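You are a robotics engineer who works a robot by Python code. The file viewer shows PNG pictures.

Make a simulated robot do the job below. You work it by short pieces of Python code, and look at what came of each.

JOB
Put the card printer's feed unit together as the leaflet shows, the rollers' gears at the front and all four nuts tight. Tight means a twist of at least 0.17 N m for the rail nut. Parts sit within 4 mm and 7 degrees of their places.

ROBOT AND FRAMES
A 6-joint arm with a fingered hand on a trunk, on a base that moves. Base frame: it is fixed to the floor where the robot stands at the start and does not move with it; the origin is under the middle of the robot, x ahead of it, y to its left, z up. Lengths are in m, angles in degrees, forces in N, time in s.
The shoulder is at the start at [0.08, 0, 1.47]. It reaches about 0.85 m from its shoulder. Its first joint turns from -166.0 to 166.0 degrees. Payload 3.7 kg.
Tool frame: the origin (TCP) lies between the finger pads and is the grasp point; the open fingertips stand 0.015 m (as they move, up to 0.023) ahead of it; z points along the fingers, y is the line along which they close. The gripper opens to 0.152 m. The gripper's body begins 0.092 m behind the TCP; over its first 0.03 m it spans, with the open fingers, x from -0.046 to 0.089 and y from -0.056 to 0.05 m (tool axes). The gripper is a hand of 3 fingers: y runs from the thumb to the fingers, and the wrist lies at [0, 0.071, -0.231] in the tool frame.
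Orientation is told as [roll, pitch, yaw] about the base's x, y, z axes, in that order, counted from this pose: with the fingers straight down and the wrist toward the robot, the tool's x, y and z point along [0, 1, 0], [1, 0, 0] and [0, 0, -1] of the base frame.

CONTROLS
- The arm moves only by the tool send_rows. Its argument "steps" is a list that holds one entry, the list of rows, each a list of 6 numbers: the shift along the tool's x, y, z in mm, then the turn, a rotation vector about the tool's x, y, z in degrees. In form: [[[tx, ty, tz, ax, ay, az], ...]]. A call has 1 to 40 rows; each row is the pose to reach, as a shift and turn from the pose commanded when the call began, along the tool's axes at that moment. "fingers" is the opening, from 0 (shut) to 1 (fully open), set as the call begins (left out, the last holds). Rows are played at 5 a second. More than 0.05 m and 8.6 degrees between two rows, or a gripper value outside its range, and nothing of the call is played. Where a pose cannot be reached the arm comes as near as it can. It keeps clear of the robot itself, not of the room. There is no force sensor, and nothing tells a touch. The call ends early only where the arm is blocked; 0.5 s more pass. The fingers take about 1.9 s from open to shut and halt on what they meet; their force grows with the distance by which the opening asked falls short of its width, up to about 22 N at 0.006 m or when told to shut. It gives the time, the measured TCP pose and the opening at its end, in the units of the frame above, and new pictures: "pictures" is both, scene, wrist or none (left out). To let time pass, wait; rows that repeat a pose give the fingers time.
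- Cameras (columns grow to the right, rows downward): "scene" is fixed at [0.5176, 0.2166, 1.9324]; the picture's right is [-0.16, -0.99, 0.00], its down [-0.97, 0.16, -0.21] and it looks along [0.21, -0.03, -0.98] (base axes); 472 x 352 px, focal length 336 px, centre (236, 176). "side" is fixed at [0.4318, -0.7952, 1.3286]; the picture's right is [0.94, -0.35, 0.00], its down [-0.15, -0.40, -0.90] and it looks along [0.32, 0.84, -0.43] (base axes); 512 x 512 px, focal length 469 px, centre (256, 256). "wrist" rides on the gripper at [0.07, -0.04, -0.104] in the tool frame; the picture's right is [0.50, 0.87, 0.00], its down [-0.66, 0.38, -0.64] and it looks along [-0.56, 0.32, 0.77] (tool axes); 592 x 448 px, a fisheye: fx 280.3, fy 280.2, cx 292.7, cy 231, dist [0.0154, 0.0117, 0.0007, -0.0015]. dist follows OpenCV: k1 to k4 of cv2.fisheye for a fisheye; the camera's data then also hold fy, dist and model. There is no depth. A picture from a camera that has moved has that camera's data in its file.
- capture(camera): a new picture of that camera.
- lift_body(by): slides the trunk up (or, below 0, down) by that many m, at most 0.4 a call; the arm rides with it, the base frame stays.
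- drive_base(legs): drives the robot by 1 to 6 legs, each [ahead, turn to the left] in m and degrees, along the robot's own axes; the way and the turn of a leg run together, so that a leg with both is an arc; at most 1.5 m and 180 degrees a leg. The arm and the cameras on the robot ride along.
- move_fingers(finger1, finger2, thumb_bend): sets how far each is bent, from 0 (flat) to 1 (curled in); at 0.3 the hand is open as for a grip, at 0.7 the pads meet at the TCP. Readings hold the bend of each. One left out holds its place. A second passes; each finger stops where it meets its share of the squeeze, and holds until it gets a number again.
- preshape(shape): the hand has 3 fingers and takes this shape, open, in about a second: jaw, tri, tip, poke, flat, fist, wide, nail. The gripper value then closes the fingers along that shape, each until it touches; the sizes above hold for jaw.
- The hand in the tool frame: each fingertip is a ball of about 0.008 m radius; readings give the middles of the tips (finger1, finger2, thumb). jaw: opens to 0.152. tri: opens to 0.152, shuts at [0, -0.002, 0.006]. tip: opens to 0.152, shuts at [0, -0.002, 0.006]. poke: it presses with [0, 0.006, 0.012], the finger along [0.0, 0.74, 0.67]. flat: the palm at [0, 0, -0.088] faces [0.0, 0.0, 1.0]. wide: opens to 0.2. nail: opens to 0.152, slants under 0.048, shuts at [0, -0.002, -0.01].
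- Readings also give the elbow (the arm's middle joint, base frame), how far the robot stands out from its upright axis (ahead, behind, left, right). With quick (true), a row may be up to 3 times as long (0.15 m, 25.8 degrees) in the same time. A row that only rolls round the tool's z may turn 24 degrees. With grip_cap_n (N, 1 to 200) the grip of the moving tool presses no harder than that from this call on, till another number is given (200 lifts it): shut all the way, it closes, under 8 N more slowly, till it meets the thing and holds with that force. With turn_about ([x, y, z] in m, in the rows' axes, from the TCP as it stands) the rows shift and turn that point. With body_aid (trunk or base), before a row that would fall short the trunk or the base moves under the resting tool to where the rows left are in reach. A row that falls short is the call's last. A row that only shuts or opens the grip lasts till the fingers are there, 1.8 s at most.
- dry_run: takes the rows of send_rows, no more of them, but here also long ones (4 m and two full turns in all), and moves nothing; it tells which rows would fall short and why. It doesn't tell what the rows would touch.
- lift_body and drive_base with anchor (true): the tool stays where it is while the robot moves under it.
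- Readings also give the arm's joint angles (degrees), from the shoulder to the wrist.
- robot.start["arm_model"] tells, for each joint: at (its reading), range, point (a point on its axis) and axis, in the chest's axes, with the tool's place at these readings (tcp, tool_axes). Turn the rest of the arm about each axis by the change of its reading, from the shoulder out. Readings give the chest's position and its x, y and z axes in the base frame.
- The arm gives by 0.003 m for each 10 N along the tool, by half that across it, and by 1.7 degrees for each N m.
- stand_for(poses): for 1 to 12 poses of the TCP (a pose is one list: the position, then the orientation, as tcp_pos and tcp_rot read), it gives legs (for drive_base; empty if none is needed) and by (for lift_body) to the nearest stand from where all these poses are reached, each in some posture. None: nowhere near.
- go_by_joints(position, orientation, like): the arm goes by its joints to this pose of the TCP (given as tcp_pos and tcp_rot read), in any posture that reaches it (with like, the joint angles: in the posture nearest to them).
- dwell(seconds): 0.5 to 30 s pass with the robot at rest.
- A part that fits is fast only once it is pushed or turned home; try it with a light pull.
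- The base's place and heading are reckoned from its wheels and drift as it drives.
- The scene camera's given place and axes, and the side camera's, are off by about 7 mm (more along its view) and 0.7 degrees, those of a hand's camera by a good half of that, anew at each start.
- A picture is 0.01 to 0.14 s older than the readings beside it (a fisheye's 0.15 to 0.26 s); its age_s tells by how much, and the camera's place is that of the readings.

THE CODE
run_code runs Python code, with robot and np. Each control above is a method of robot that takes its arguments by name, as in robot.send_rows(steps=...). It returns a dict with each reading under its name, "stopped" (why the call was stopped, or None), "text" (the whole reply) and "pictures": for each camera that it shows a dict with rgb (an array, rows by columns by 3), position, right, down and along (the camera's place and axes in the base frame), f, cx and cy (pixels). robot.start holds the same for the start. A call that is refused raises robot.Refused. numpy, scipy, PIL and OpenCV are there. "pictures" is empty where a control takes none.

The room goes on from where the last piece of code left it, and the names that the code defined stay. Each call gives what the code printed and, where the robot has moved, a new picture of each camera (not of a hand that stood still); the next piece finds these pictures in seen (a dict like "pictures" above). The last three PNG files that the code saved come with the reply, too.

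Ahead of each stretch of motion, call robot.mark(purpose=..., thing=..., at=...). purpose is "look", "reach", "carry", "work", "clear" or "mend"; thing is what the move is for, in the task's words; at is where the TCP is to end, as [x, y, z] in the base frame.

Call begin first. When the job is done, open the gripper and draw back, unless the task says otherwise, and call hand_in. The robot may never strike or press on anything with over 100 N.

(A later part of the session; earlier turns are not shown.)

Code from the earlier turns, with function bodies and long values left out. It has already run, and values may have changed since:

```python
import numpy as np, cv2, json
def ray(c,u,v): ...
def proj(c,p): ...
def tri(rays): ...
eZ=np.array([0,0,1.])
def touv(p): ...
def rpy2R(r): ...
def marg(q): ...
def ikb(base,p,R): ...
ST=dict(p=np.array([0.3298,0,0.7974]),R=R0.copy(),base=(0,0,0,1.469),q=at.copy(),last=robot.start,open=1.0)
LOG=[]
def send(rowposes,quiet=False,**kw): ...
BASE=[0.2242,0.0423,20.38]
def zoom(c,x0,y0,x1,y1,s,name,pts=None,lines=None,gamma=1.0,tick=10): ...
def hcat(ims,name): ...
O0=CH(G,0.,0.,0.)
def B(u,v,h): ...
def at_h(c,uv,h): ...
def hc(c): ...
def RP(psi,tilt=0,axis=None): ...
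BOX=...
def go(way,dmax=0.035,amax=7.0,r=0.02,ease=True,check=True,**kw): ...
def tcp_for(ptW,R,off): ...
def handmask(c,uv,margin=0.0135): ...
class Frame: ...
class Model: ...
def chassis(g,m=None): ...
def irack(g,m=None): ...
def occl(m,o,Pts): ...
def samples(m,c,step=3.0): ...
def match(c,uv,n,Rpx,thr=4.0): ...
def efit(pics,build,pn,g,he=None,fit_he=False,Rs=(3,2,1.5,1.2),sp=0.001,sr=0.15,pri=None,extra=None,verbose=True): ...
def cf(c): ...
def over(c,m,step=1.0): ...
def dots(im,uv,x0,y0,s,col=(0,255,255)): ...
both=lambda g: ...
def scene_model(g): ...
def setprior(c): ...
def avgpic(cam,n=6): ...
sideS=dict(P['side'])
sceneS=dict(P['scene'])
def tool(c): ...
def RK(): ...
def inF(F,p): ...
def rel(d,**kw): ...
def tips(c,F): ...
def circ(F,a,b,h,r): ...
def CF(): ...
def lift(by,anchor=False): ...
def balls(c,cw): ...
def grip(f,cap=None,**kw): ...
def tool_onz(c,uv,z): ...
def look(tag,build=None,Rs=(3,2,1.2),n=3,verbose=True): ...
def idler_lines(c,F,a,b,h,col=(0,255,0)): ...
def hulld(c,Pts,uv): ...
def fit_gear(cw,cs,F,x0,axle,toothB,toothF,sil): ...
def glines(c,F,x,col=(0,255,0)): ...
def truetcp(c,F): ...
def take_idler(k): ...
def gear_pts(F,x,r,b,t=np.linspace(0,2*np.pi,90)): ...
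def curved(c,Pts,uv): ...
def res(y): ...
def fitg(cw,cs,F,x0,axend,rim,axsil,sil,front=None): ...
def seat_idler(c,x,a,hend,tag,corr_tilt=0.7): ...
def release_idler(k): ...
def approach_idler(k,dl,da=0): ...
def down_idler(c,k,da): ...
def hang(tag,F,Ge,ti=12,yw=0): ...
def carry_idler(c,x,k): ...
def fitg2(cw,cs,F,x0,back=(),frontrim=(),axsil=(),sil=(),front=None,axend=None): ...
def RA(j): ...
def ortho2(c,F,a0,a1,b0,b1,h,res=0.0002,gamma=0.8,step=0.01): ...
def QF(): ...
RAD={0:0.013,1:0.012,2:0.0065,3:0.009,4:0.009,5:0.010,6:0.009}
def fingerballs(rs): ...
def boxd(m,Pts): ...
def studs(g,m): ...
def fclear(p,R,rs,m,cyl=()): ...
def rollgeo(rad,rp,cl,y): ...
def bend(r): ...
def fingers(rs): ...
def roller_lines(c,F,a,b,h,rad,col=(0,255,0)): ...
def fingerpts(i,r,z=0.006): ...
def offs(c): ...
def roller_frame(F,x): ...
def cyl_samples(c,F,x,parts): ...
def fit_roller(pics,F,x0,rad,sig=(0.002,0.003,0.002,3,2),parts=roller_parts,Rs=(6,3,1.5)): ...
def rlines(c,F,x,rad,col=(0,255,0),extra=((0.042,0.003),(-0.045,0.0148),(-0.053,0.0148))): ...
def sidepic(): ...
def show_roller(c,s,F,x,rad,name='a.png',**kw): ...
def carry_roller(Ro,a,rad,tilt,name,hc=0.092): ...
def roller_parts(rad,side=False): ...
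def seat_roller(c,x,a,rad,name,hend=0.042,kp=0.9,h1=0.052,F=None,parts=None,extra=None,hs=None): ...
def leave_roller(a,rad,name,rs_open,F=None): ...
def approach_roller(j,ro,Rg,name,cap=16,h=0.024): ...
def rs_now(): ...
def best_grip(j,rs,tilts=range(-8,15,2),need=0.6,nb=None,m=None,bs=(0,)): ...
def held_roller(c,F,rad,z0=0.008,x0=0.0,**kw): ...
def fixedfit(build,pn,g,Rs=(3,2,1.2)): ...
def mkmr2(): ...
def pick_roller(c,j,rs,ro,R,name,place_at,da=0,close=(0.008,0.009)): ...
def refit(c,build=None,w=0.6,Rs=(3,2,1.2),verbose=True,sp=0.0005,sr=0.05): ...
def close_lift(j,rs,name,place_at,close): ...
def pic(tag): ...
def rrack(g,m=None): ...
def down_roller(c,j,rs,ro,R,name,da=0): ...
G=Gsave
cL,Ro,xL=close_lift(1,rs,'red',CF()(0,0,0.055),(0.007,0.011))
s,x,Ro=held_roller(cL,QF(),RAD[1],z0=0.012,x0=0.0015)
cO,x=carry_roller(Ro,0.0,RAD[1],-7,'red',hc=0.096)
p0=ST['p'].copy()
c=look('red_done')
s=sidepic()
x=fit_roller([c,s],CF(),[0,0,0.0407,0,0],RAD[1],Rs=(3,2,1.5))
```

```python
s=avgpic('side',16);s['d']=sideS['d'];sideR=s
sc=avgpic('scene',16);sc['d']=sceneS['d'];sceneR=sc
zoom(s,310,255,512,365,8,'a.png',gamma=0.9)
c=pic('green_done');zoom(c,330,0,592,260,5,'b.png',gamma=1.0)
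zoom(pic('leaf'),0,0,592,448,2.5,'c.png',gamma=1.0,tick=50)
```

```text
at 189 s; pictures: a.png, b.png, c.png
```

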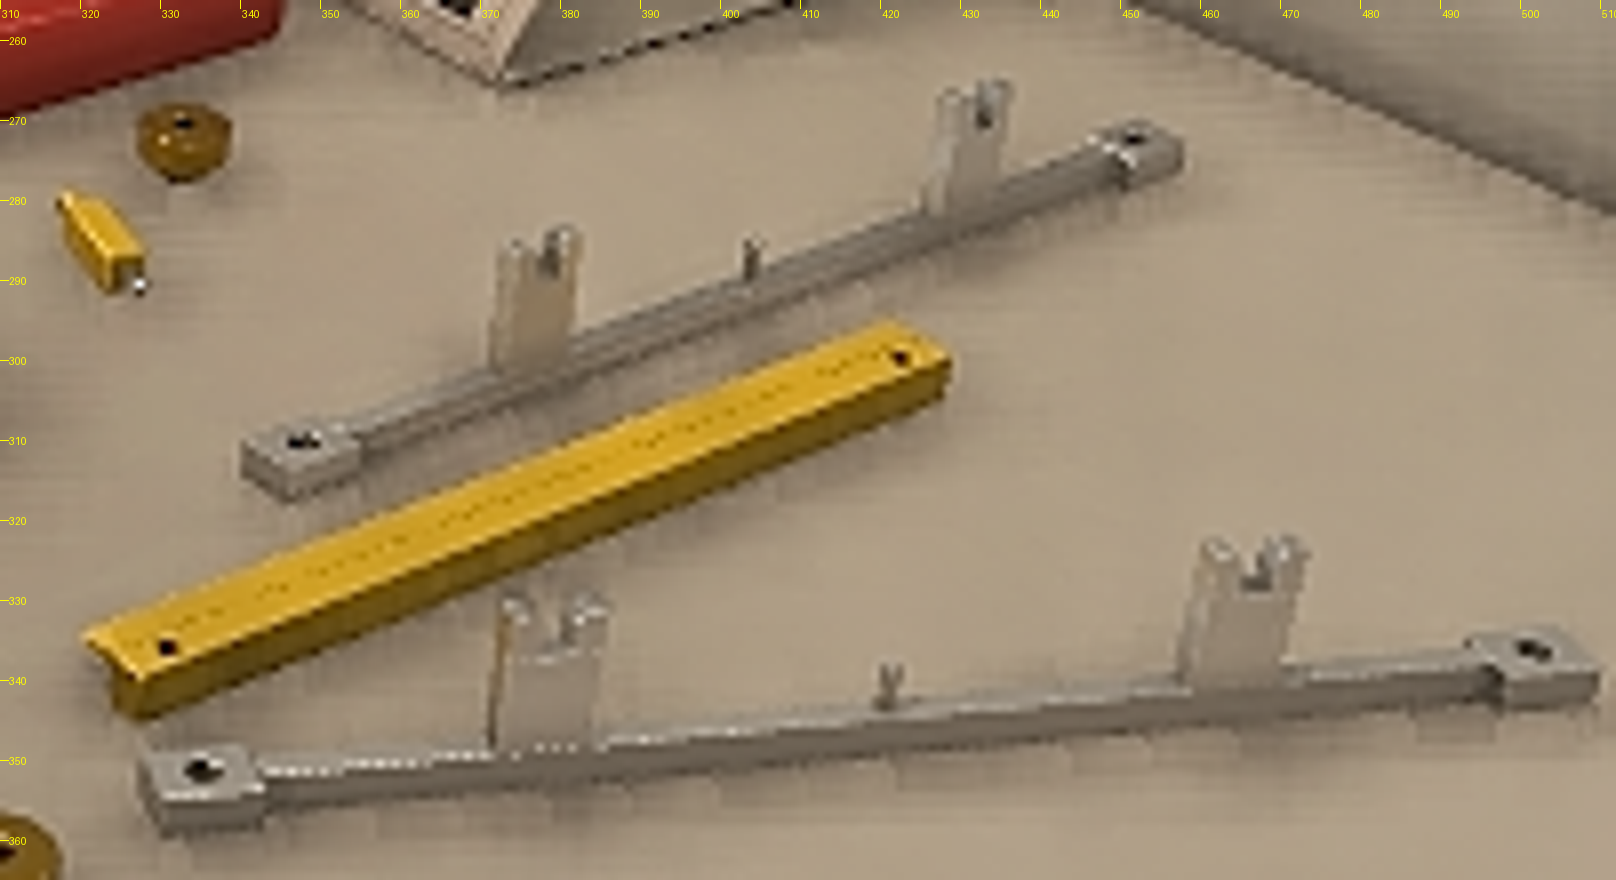

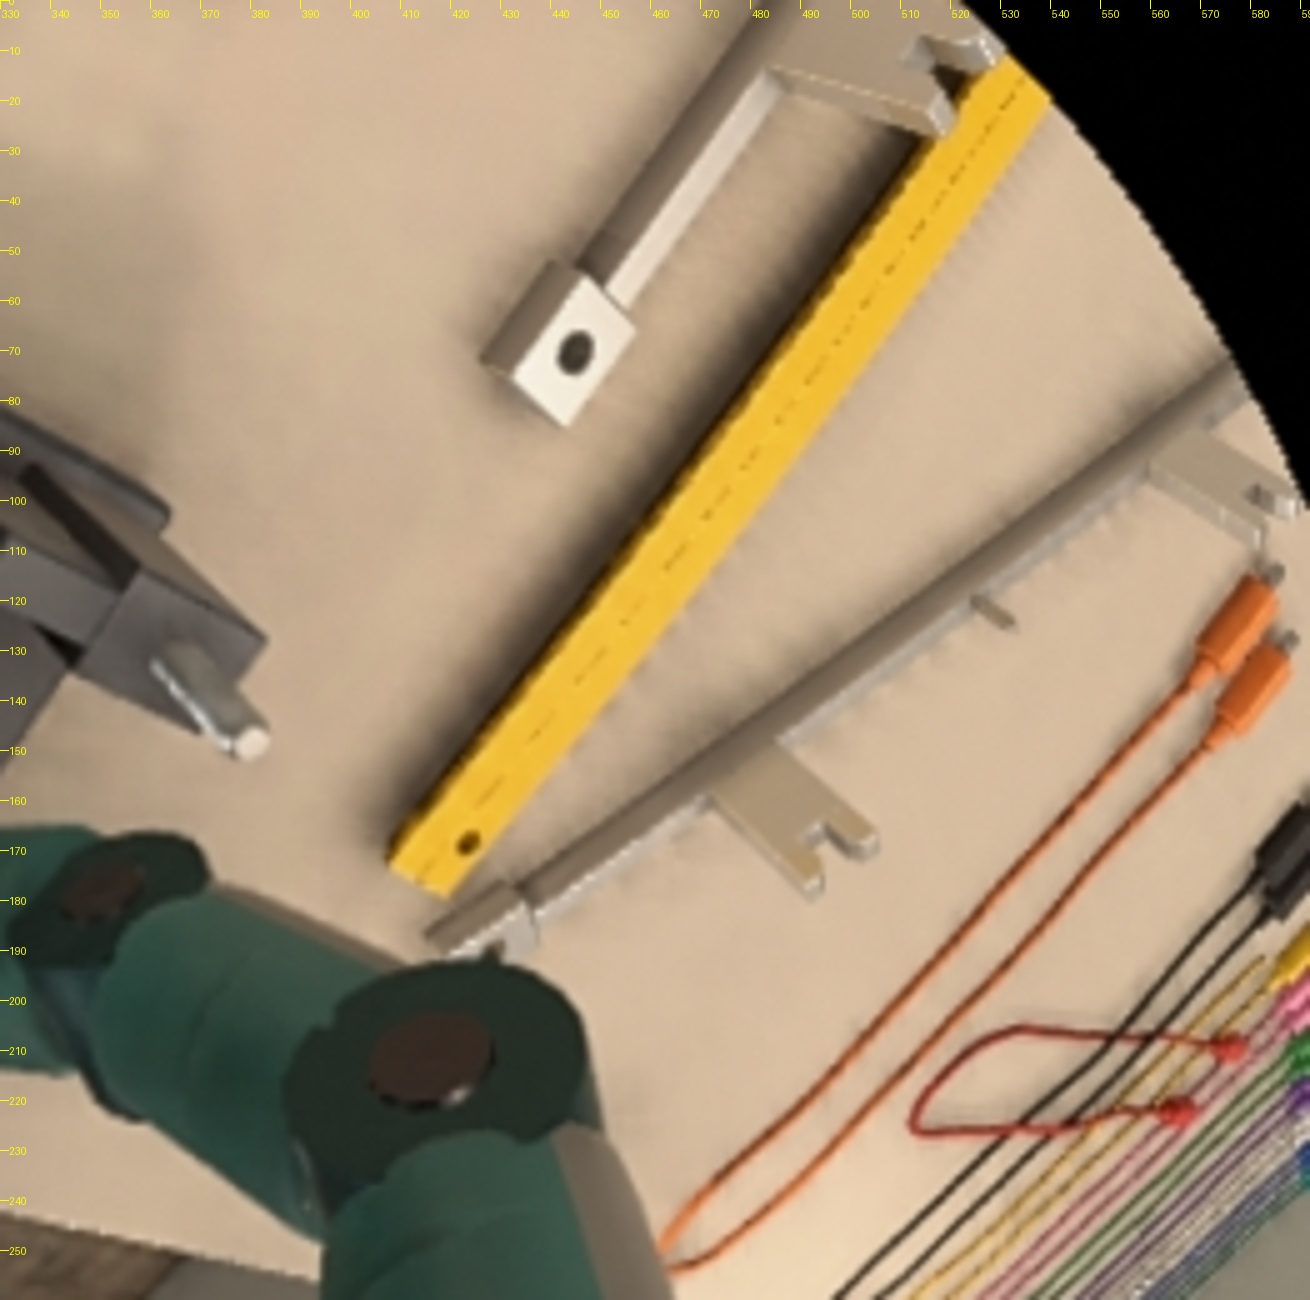

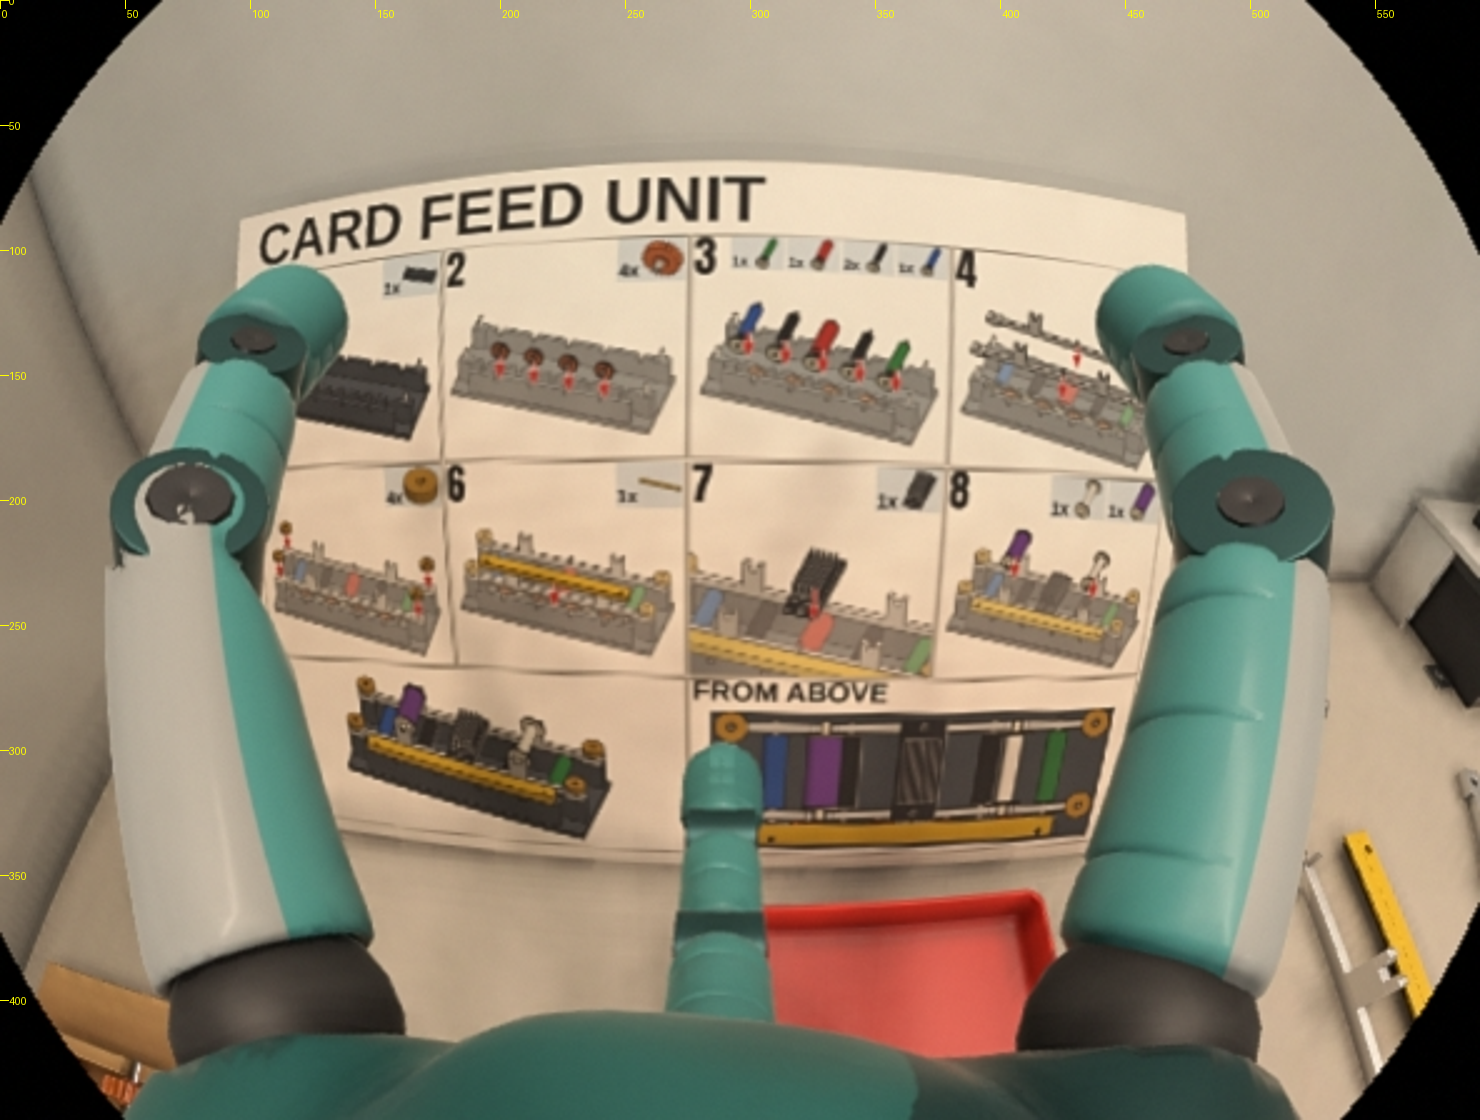

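```python
def RF(g,k): return Frame(g[k+'u'],g[k+'v'],g[k+'th'],g.get(k+'z',g['bz']))
def railF(g,F,m):
    L=g['Lh'];H=g['rH']
    m.box(F,-L+g['rpa'],L-g['rpa'],g['rbo']-g['rbw'],g['rbo']+g['rbw'],0,H,bottom=True)
    for s in (-1,1):
        m.box(F,s*L-g['rpa'],s*L+g['rpa'],-g['rpb'],g['rpb'],0,H,vert=True,bottom=True)
        a=s*g['ua'];w=g['uw'];t=g['ut'];n=g['unw'];top=g['uh'];nb=top-g['und'];o=g['rbo']
        m.box(F,a-w,a+w,o-t,o+t,H,nb,top=False,vert=True)
        m.box(F,a-w,a-n,o-t,o+t,nb,top,vert=True);m.box(F,a+n,a+w,o-t,o+t,nb,top,vert=True)
        ring(m,F,s*L,0,H,g['rhr'])
    return m
def ring(m,F,a,b,h,r,n=8):
    P_=[F(a+r*np.cos(t)/np.cos(np.pi/n)**0.67,b+r*np.sin(t)/np.cos(np.pi/n)**0.67,h) for t in np.arange(n+1)*2*np.pi/n]
    for i in range(n): m.E.append((P_[i],P_[i+1]))
def coverF(g,F,m):
    # a along, b toward the overhang (back), holes at b=0
    m.box(F,-g['cl'],g['cl'],g['cb0'],g['cb1'],g['ch']-g['ct'],g['ch'],bottom=False)
    m.box(F,-g['cl'],g['cl'],g['cb0'],g['cb2'],0,g['ch']-g['ct'],top=False,vert=True,bottom=True)
    for s in (-1,1): ring(m,F,s*g['chs'],0,g['ch'],0.002,6)
    return m
def loose(g):
    m=Model();railF(g,RF(g,'r1'),m);railF(g,RF(g,'r2'),m);coverF(g,RF(g,'cv_'),m);return m
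G.update(bz=-0.001,r1u=0.2052,r1v=0.254,r1th=89.7,r2u=0.344,r2v=0.1425,r2th=66.9,Lh=0.1447,rH=0.008,rpa=0.011,rpb=0.008,rbw=0.003,rbo=0.0,ua=0.07,uw=0.010,ut=0.003,unw=0.004,uh=0.04,und=0.009,rhr=0.0035,
 cv_u=0.254,cv_v=0.139,cv_th=90,cl=0.119,cb0=-0.006,cb1=0.018,cb2=0.005,ch=0.012,ct=0.002,chs=0.112)
def ov(c,m,x0,y0,x1,y1,s,gamma=0.9,step=1.0):
    return dots(zoom(c,x0,y0,x1,y1,s,None,gamma=gamma),over(c,m,step),x0,y0,s,(255,0,255))
m=loose(G)
ov(sideR,m,310,255,512,365,8).save('a.png');ov(pic('green_done'),m,330,0,592,260,5).save('b.png');ov(sceneR,m,290,40,400,160,9).save('c.png')
```

```text
at 189 s; pictures: a.png, b.png, c.png
```

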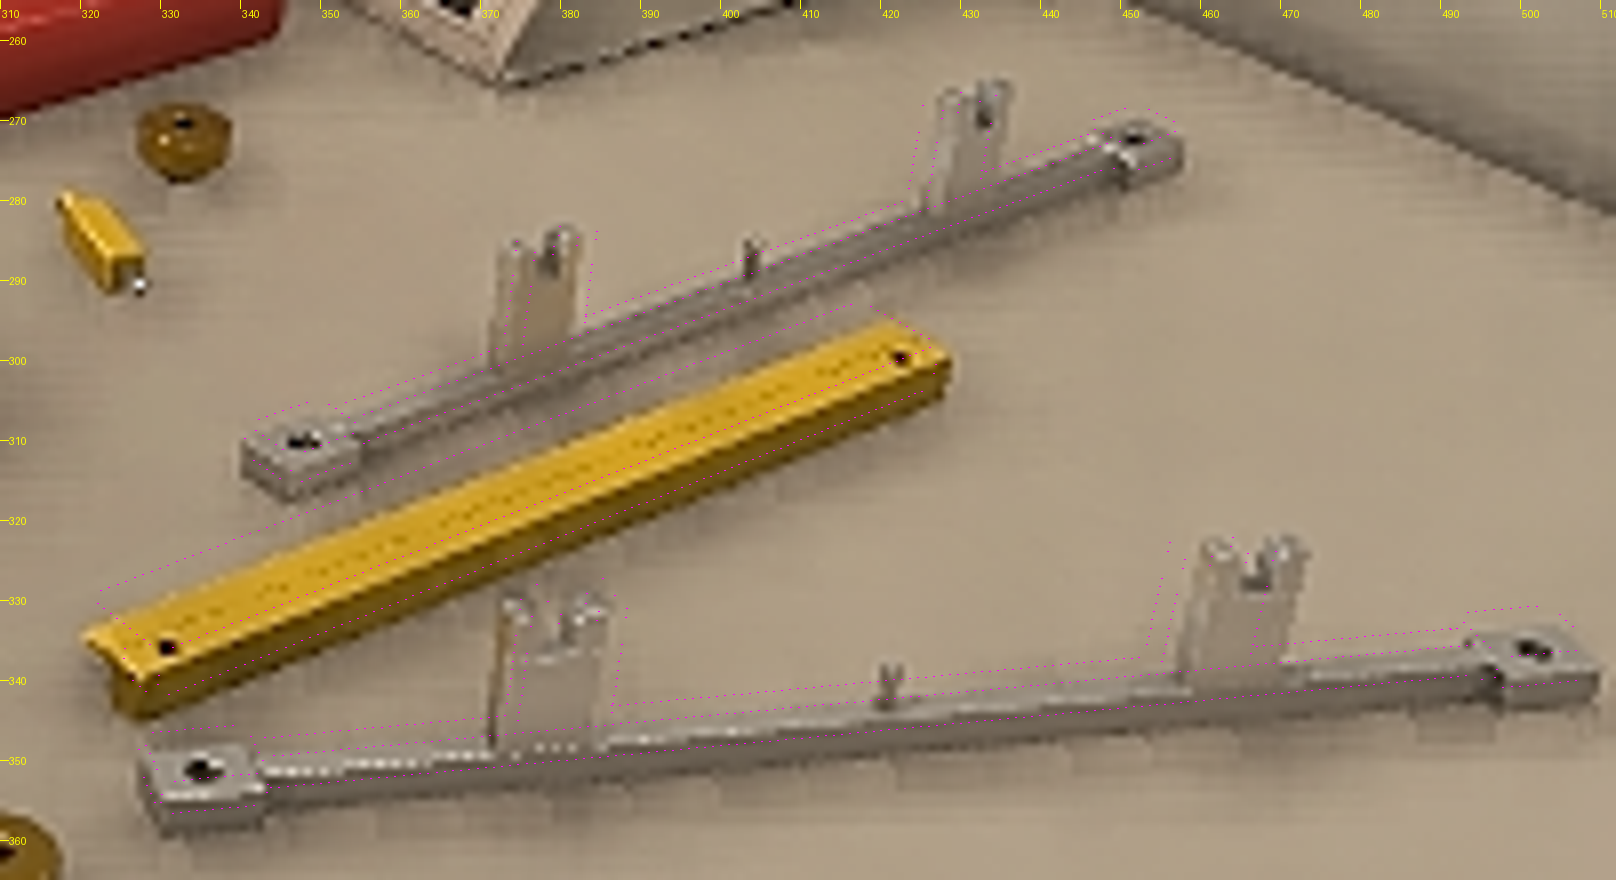

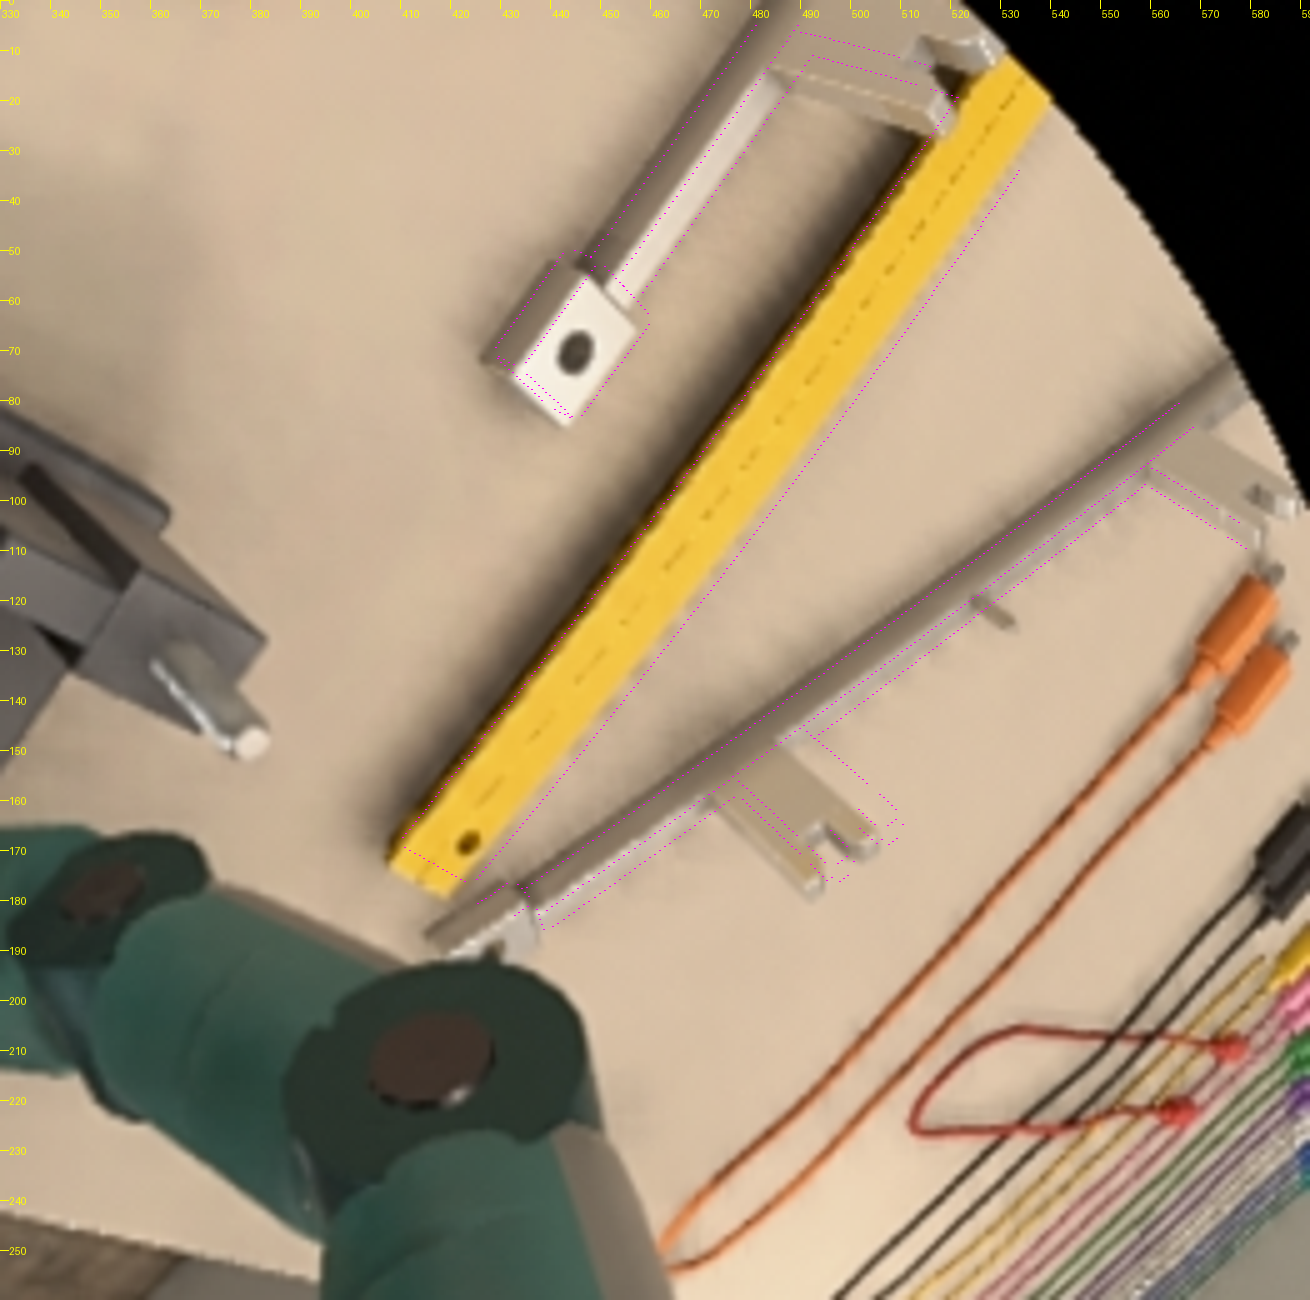

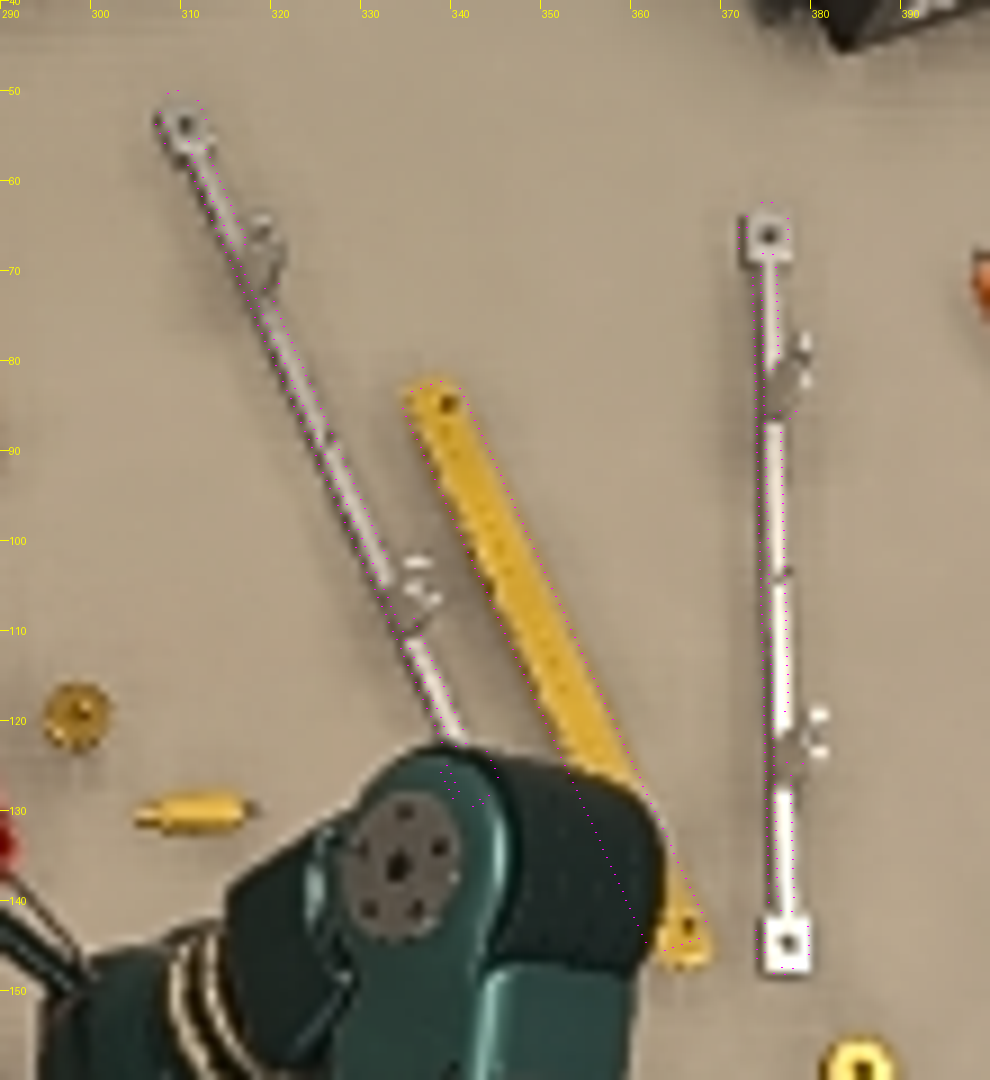

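```python
def T3(obs):
    p,e=tri([ray(cf(c),*uv) for c,uv in obs]);print((touv(p)*1000).round(1),(np.array(e)*1000).round(1));return touv(p)
gd=pic('green_done')
T3([(sideR,(347.7,310.1)),(gd,(445.2,70.3))])
T3([(sideR,(451.7,272.3)),(sceneR,(310.6,53.8))])
T3([(sideR,(335.2,351.3)),(sceneR,(377.5,144.7))])
T3([(sideR,(501.5,336.2)),(sceneR,(375.3,66.0))])
T3([(sideR,(330.8,335.9)),(sceneR,(366.3,142.8)),(gd,(423.7,168.7))])
T3([(sideR,(422.5,299.7)),(sceneR,(339.8,84.8))])
print(sideS['d'],sceneS['d'],G['z0'],O0)
hcat([zoom(pic('mid'),0,0,592,448,1.5,None,tick=50),zoom(pic('green_over'),0,0,592,448,1.5,None,tick=50)],'a.png')
hcat([zoom(pic('idl_high'),0,0,592,448,1.5,None,tick=50),zoom(pic('up'),0,0,592,448,1.5,None,tick=50)],'b.png')
```

```text
[205.7 107.3   4.5] [0. 0.]
[207.2 397.1   3.9] [0.5 0.5]
[288.5   8.4   4. ] [0.3 0.3]
[402.9 275.3   3.2] [0.7 0.7]
[255.1  26.4   7.3] [0.4 0.6 0.5]
[255.4 250.3   7.2] [0.3 0.3]
[-0.0081 -0.0128 -0.0008 -0.319   0.1809 -0.7935] [ 0.0016  0.0091  0.0101  0.8122  0.1802 -0.6618] 0.8537845173442368 [0.7105 0.0001 0.8538]
at 189 s; pictures: a.png, b.png
```

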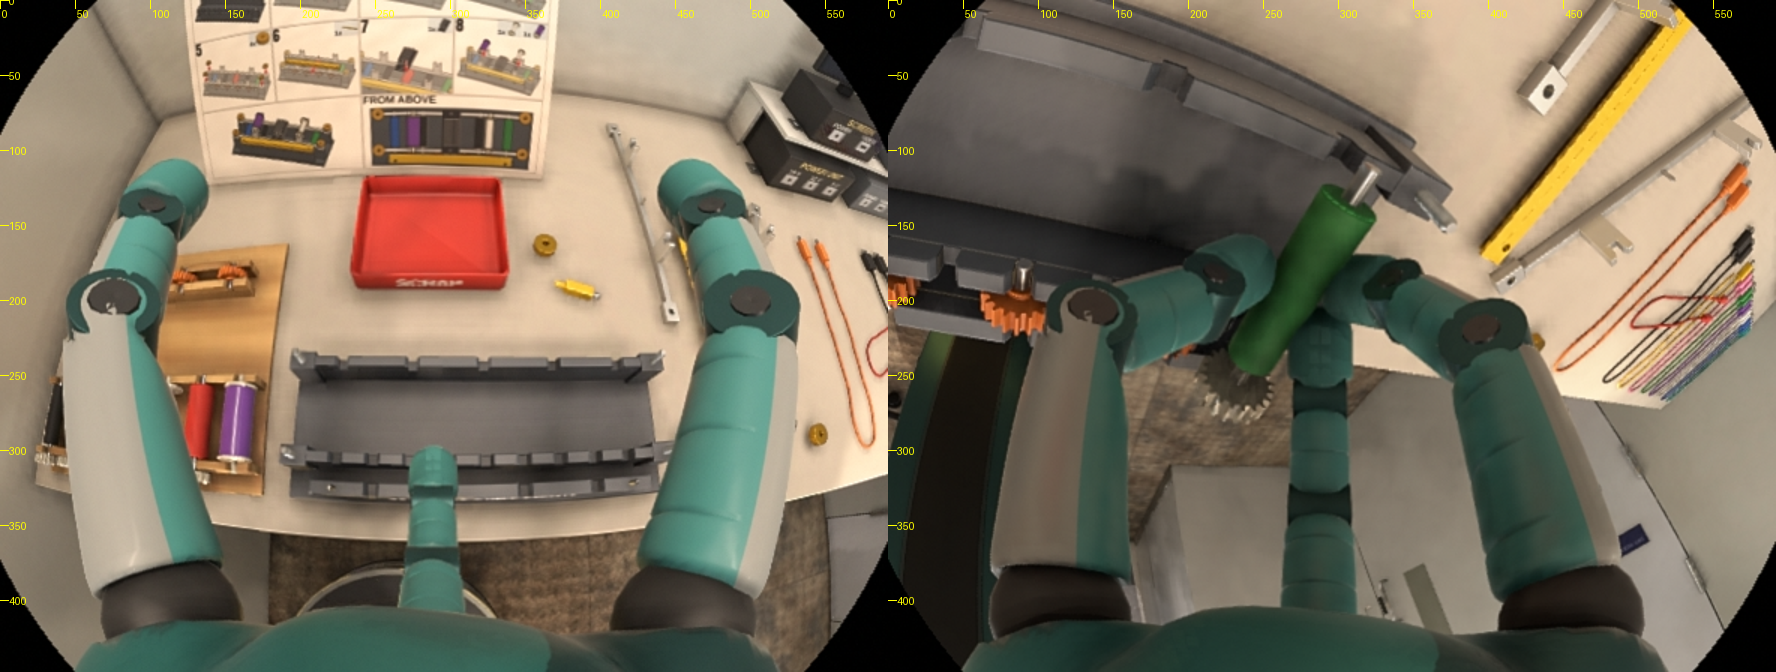

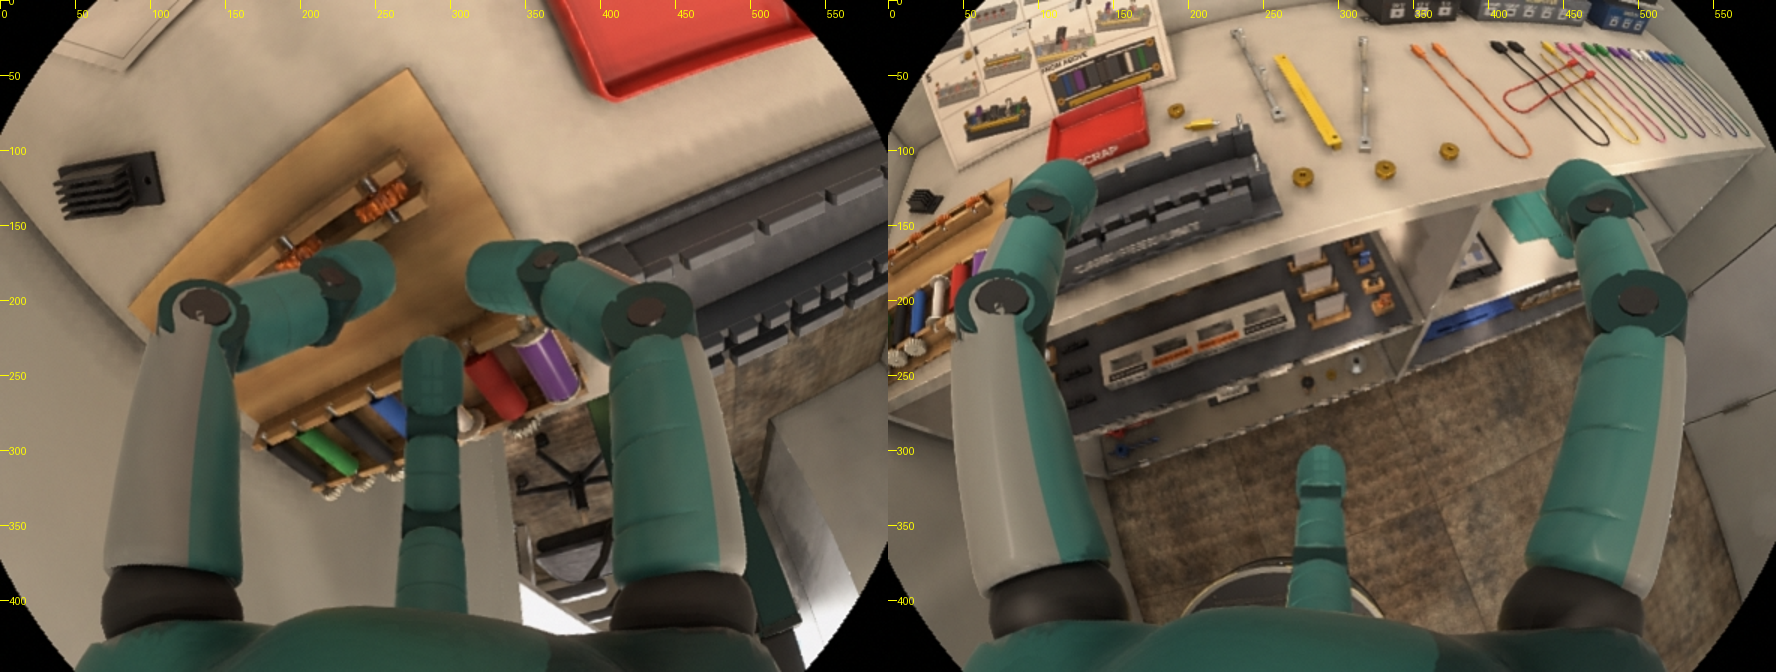

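```python
G.update(bz=-0.004,r1u=0.2065,r1v=0.2522,r1th=89.7,r2u=0.3457,r2v=0.1418,r2th=66.8,ua=0.075,uh=0.043,cv_u=0.2552,cv_v=0.1384,cv_th=89.9,ch=0.0113,cb0=-0.005,cb1=0.016,cl=0.12)
def full(g): 
    m=chassis(g);railF(g,RF(g,'r1'),m);railF(g,RF(g,'r2'),m);coverF(g,RF(g,'cv_'),m);return m
pl=[pic(t) for t in ('green_done','green_over','green_b','black2_done','red_done','red_over','mid')]
for k in pl: print(k['tag'],'d' in k, k.get('d0') is not None)
sideR['d0']=sideR['d'].copy();sceneR['d0']=sceneR['d'].copy();sideR['tag']='side';sceneR['tag']='scene'
pn=['bz','r1u','r1v','r1th','r2u','r2v','r2th','Lh','rH','rpa','rpb','rbw','rbo','ua','uw','ut','unw','uh','und','cv_u','cv_v','cv_th','cl','cb0','cb1','cb2','ch','ct']
pl2=[dict(k) for k in pl[:6]]+[dict(sideR),dict(sceneR)]
g2,_=efit(pl2,full,pn,G,Rs=(2.5,1.5,1.2),sp=0.0005,sr=0.05,pri={k:0.002 for k in pn if not k.endswith('th')})
print({k:round(float(g2[k])*(1 if k.endswith('th') else 1000),1) for k in pn})
m=loose(g2)
ov(pl2[-2],m,310,255,512,365,8).save('a.png');ov(pl2[0],m,330,0,592,260,5).save('b.png')
```

```text
green_done True True
green_over True True
green_b True True
black2_done True True
red_done True True
red_over True True
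mid True True
green_done n 1047 mad 0.18 d [0.2 1.6 0.4] [-0.05 -0.16  0.02]
green_over n 886 mad 0.30 d [-0.7  2.   1.5] [0.08 0.12 0.12]
green_b n 1027 mad 0.20 d [0.3 1.6 0.3] [-0.12 -0.14  0.15]
black2_done n 1132 mad 0.35 d [0.2 1.6 0.7] [0.12 0.03 0.39]
red_done n 1265 mad 0.33 d [-0.   1.2 -1.5] [ 0.07 -0.08 -0.02]
red_over n 1173 mad 0.24 d [-0.   2.8  1. ] [-0.06 -0.09 -0.01]
side n 787 mad 0.19 d [ -7.9 -13.6   1. ] [-0.4   0.21 -0.77]
scene n 457 mad 0.23 d [-4.4 10.   8.5] [ 0.71 -0.17 -0.68]
{'bz': -5.2, 'r1u': 207.6, 'r1v': 252.5, 'r1th': 89.6, 'r2u': 347.1, 'r2v': 141.5, 'r2th': 66.7, 'Lh': 145.0, 'rH': 9.3, 'rpa': 10.7, 'rpb': 8.0, 'rbw': 3.5, 'rbo': -0.2, 'ua': 75.0, 'uw': 9.9, 'ut': 3.4, 'unw': 3.6, 'uh': 42.3, 'und': 9.0, 'cv_u': 255.9, 'cv_v': 138.8, 'cv_th': 89.9, 'cl': 121.1, 'cb0': -5.7, 'cb1': 17.4, 'cb2': 3.6, 'ch': 12.2, 'ct': 2.0}
at 189 s; pictures: a.png, b.png
```

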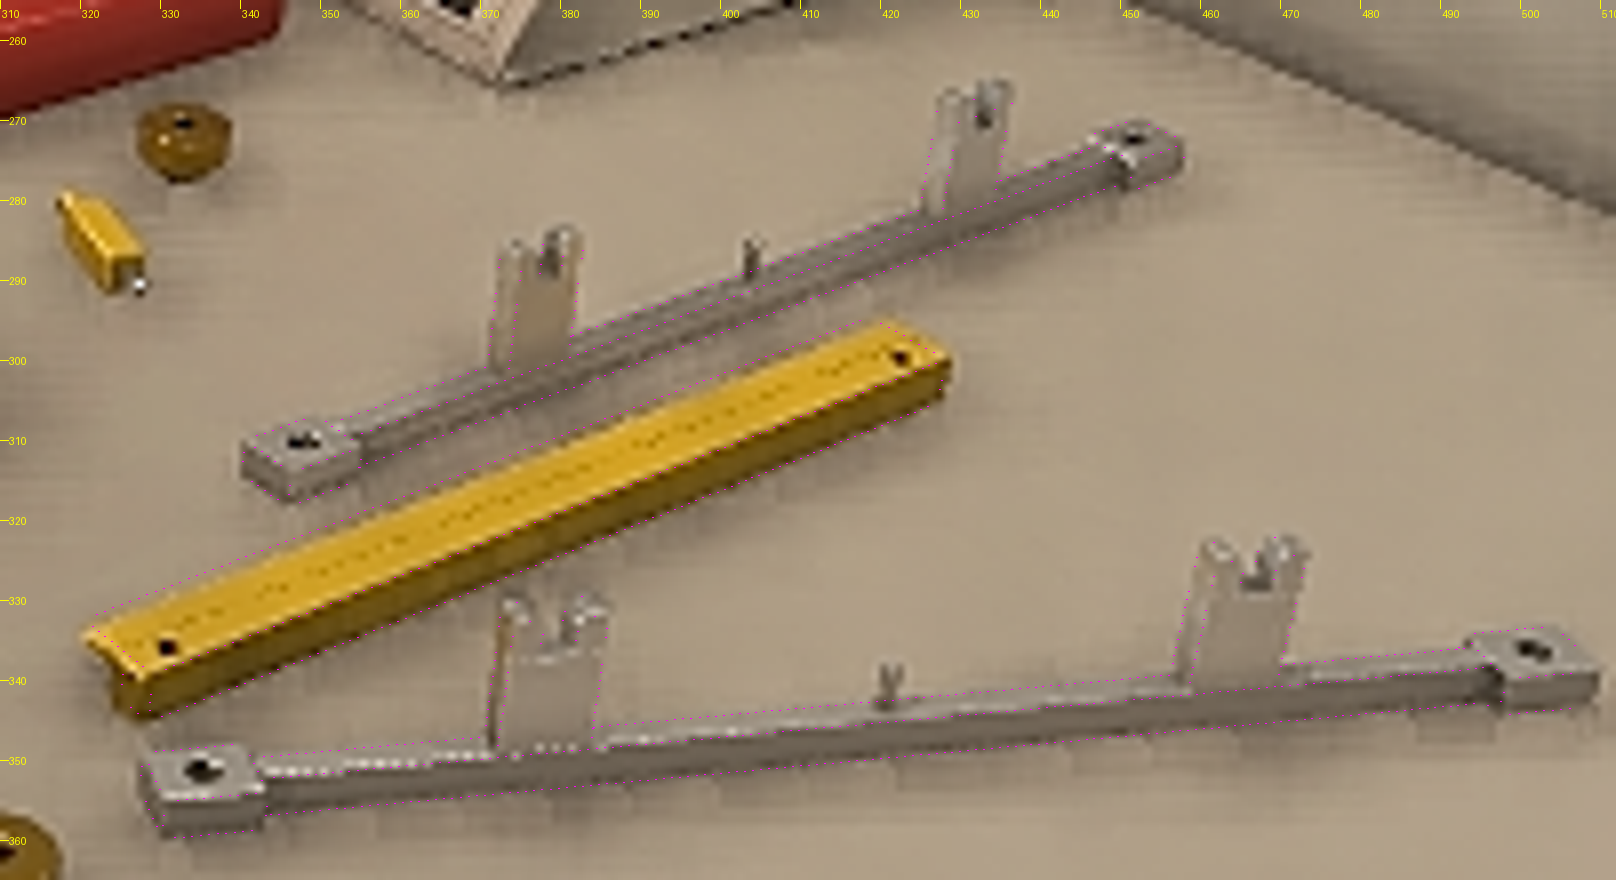

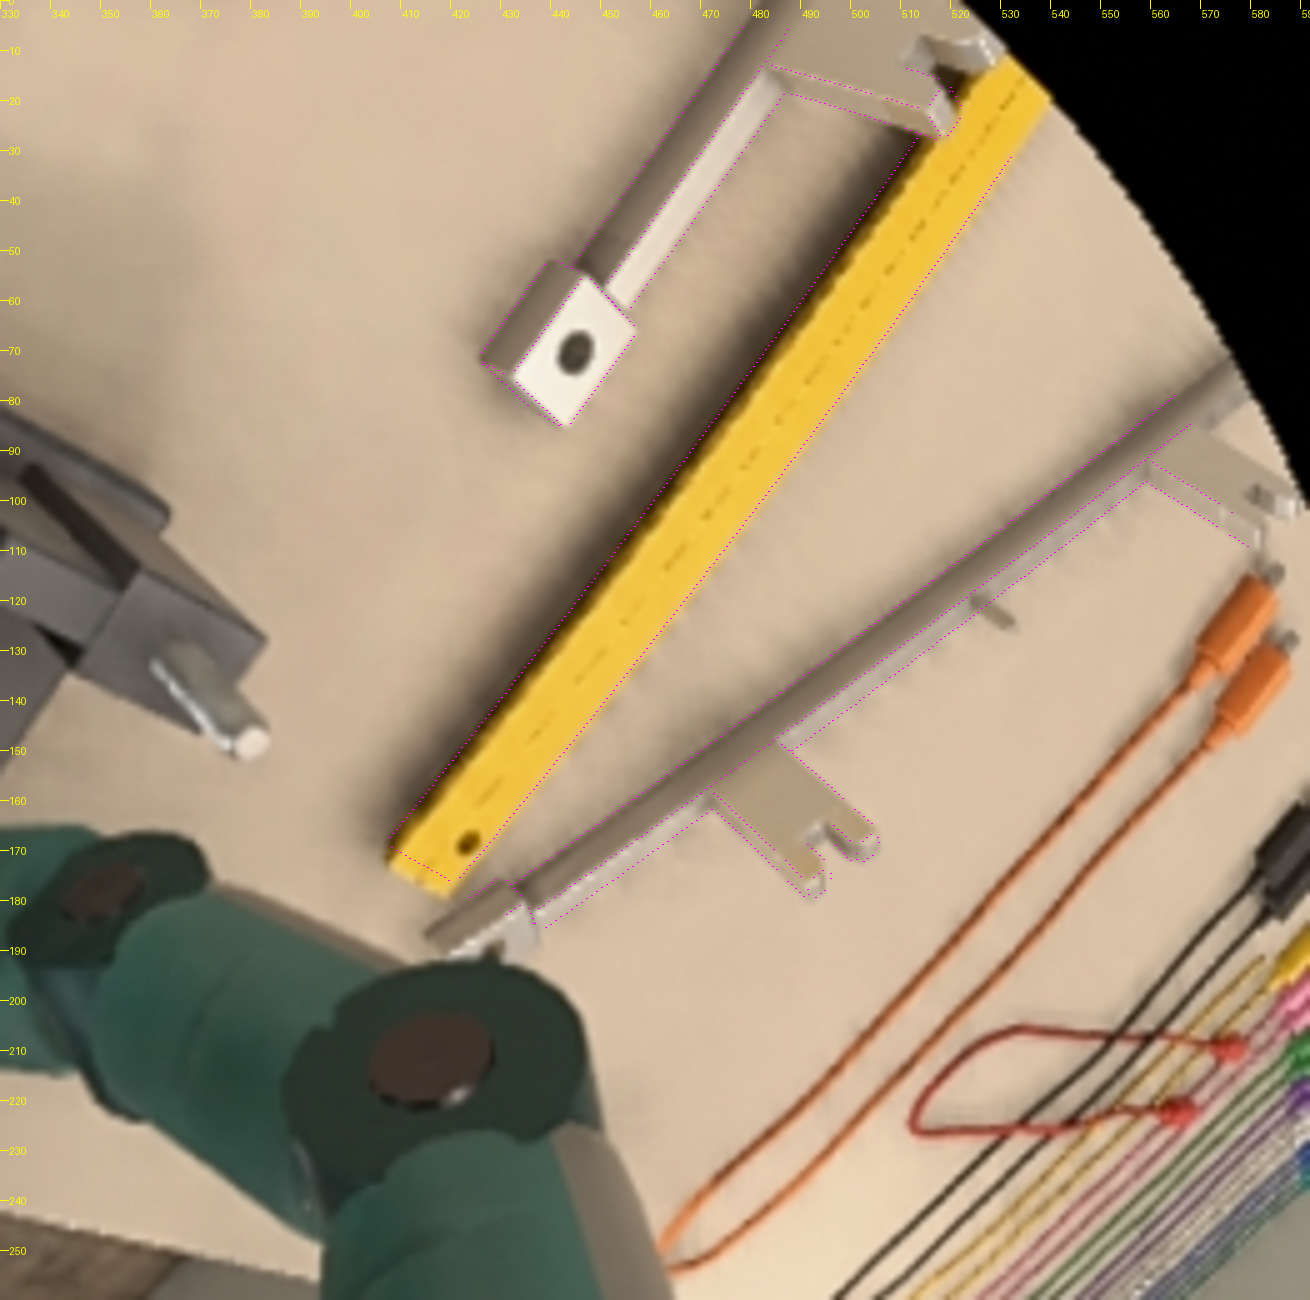

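```python
G.update({k:g2[k] for k in pn});G.update(rbo=0.0,rH=0.0085,bz=-0.0045,r1u=0.2072,r2u=0.3466,cb2=0.005,cb1=0.0165,cl=0.122)
def relrange(d,hz,h,m=2.0,tilt=0):
    ok=[]
    for rl in range(0,181,2):
        R=rpy2R([0,0,rl]);p=np.array([0.08+d,0,O0[2]+h])
        q=ikb((0,0,0,hz),p,R)
        if q is not None and marg(q)>m: ok.append(rl)
    return (ok[0],ok[-1]) if ok else None
for h in (-0.003,0.05,0.085):
    print('h',h)
    for d in (0.28,0.32,0.36,0.40,0.44,0.48,0.52,0.56,0.60,0.64,0.68):
        print(d,[relrange(d,hz,h) for hz in (1.473,1.43,1.39,1.35,1.31,1.27)])
```

```text
h -0.003
0.28 [(56, 174), (74, 172), (86, 172), (98, 172), (108, 170), (122, 168)]
0.32 [(48, 174), (70, 172), (82, 172), (94, 170), (104, 170), (116, 168)]
0.36 [(24, 174), (62, 172), (78, 172), (90, 170), (100, 170), (112, 168)]
0.4 [(28, 174), (48, 172), (70, 172), (84, 170), (94, 170), (106, 168)]
0.44 [(76, 174), (40, 172), (56, 172), (76, 170), (88, 170), (98, 168)]
0.48 [(108, 174), (82, 172), (58, 172), (28, 170), (76, 170), (90, 168)]
0.52 [(146, 174), (114, 174), (92, 172), (74, 172), (58, 170), (72, 170)]
0.56 [None, (156, 174), (126, 172), (108, 172), (92, 170), (80, 170)]
0.6 [None, None, None, (146, 172), (126, 172), (114, 170)]
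0.64 [None, None, None, None, None, (156, 172)]
0.68 [None, None, None, None, None, None]
h 0.05
0.28 [(78, 172), (90, 172), (100, 170), (112, 170), (126, 168), (150, 150)]
0.32 [(74, 172), (86, 172), (98, 170), (108, 170), (122, 168), (142, 166)]
0.36 [(68, 172), (82, 172), (94, 170), (104, 170), (116, 168), (132, 166)]
0.4 [(56, 172), (76, 172), (88, 170), (98, 170), (110, 168), (122, 166)]
0.44 [(28, 172), (64, 172), (80, 170), (92, 170), (102, 168), (114, 166)]
0.48 [(76, 172), (48, 172), (64, 170), (82, 170), (92, 168), (104, 168)]
0.52 [(108, 172), (86, 172), (68, 170), (52, 170), (78, 170), (90, 168)]
0.56 [(146, 174), (120, 172), (102, 172), (88, 170), (78, 170), (68, 168)]
0.6 [None, (172, 174), (138, 172), (122, 172), (110, 170), (102, 170)]
0.64 [None, None, None, None, (150, 172), (136, 170)]
0.68 [None, None, None, None, None, None]
h 0.085
0.28 [(88, 172), (100, 170), (110, 170), (124, 168), (146, 154), None]
0.32 [(84, 172), (96, 170), (108, 170), (120, 168), (138, 166), None]
0.36 [(80, 172), (92, 170), (102, 170), (114, 168), (130, 166), (162, 164)]
0.4 [(72, 172), (86, 170), (96, 170), (108, 168), (120, 166), (140, 164)]
0.44 [(58, 172), (78, 170), (90, 170), (100, 168), (112, 168), (126, 166)]
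0.48 [(54, 172), (60, 170), (80, 170), (92, 168), (102, 168), (112, 166)]
0.52 [(90, 172), (70, 172), (54, 170), (76, 170), (90, 168), (100, 168)]
0.56 [(124, 172), (104, 172), (90, 170), (78, 170), (68, 170), (60, 168)]
0.6 [None, (140, 172), (124, 172), (112, 170), (102, 170), (96, 170)]
0.64 [None, None, None, (152, 172), (138, 172), (130, 170)]
0.68 [None, None, None, None, None, None]
at 189 s; pictures: none, as the robot has not moved
```

```python
print(robot.start['stands out'],[l['stands out'] for l in LOG[:8]],[l['stands out'] for l in LOG[-3:]])
print(BASE,touv(np.array([BASE[0],BASE[1],0])))
for h in (-0.003,0.03):
    for d in (0.56,0.58,0.59,0.60,0.61):
        print(h,d,[relrange(d,hz,h) for hz in (1.27,1.23,1.19,1.15,1.11)])
L=[]
for z,col in ((0.0,(255,0,0)),(0.1,(0,255,0)),(0.2,(0,255,255))):
    L.append((proj(cf(sceneR),np.array([[BASE[0]+0.28*np.cos(t),BASE[1]+0.28*np.sin(t),z] for t in np.linspace(0,6.3,60)])),col))
L.append((proj(cf(sceneR),np.array([B(u,-0.1,-0.004) for u in (-0.5,0.6)])),(255,255,0)))
zoom(sceneR,150,130,472,352,4,'a.png',lines=L,gamma=0.7,tick=20)
L=[]
for z,col in ((0.0,(255,0,0)),(0.1,(0,255,0)),(0.2,(0,255,255))):
    L.append((proj(cf(sideR),np.array([[BASE[0]+0.28*np.cos(t),BASE[1]+0.28*np.sin(t),z] for t in np.linspace(0,6.3,60)])),col))
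L.append((proj(cf(sideR),np.array([B(u,-0.1,-0.004) for u in (-0.5,0.6)])),(255,255,0)))
L.append((proj(cf(sideR),np.array([B(-0.492,-0.1,h) for h in (0,-0.85)]+[B(0,-0.1,-0.85)])),(255,255,0)))
zoom(sideR,0,200,400,512,3,'b.png',lines=L,gamma=0.6,tick=20)
print(BOX)
```

```text
[0.451, 0.268, 0.304, 0.304] [[0.477, 0.268, 0.304, 0.304], [0.477, 0.268, 0.304, 0.304], [0.741, 0.268, 0.304, 0.304], [0.691, 0.268, 0.304, 0.304], [0.708, 0.268, 0.304, 0.304], [0.71, 0.268, 0.304, 0.304], [0.71, 0.268, 0.304, 0.304], [0.71, 0.268, 0.304, 0.304]] [[0.543, 0.268, 0.304, 0.321], [0.543, 0.268, 0.304, 0.321], [0.542, 0.268, 0.304, 0.32]]
[0.2242, 0.0423, 20.38] [-0.125  -0.4718 -0.8538]
-0.003 0.56 [(80, 170), (70, 170), (62, 168), (90, 168), (100, 166)]
-0.003 0.58 [(96, 170), (88, 170), (80, 168), (76, 168), (72, 168)]
-0.003 0.59 [(104, 170), (96, 170), (88, 170), (84, 168), (80, 168)]
-0.003 0.6 [(114, 170), (104, 170), (96, 170), (92, 168), (90, 168)]
-0.003 0.61 [(122, 172), (112, 170), (104, 170), (100, 168), (98, 168)]
0.03 0.56 [(72, 170), (64, 168), (88, 168), (98, 166), (108, 166)]
0.03 0.58 [(88, 170), (82, 168), (76, 168), (72, 168), (94, 166)]
0.03 0.59 [(98, 170), (90, 170), (84, 168), (82, 168), (80, 166)]
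0.03 0.6 [(106, 170), (98, 170), (92, 168), (90, 168), (88, 168)]
0.03 0.61 [(114, 170), (106, 170), (100, 168), (98, 168), (96, 168)]
{'bench': ([-0.485, -0.1, -0.9], [1, 0.49, 0]), 'wall': ([-1, -2, -1], [-0.492, 2, 2]), 'back': ([-1, 0.49, -1], [2, 1, 2]), 'chassis': ([-0.16, -0.069, 0], [0.16, 0.049, 0.068]), 'rack': ([-0.475, -0.07, 0], [-0.185, 0.04, 0.042]), 'irack': ([-0.445, 0.11, 0], [-0.22, 0.155, 0.037]), 'head': ([-0.43, 0.21, 0], [-0.345, 0.275, 0.04]), 'tray': ([-0.115, 0.1, 0], [0.047, 0.245, 0.033])}
at 189 s; pictures: a.png, b.png
```

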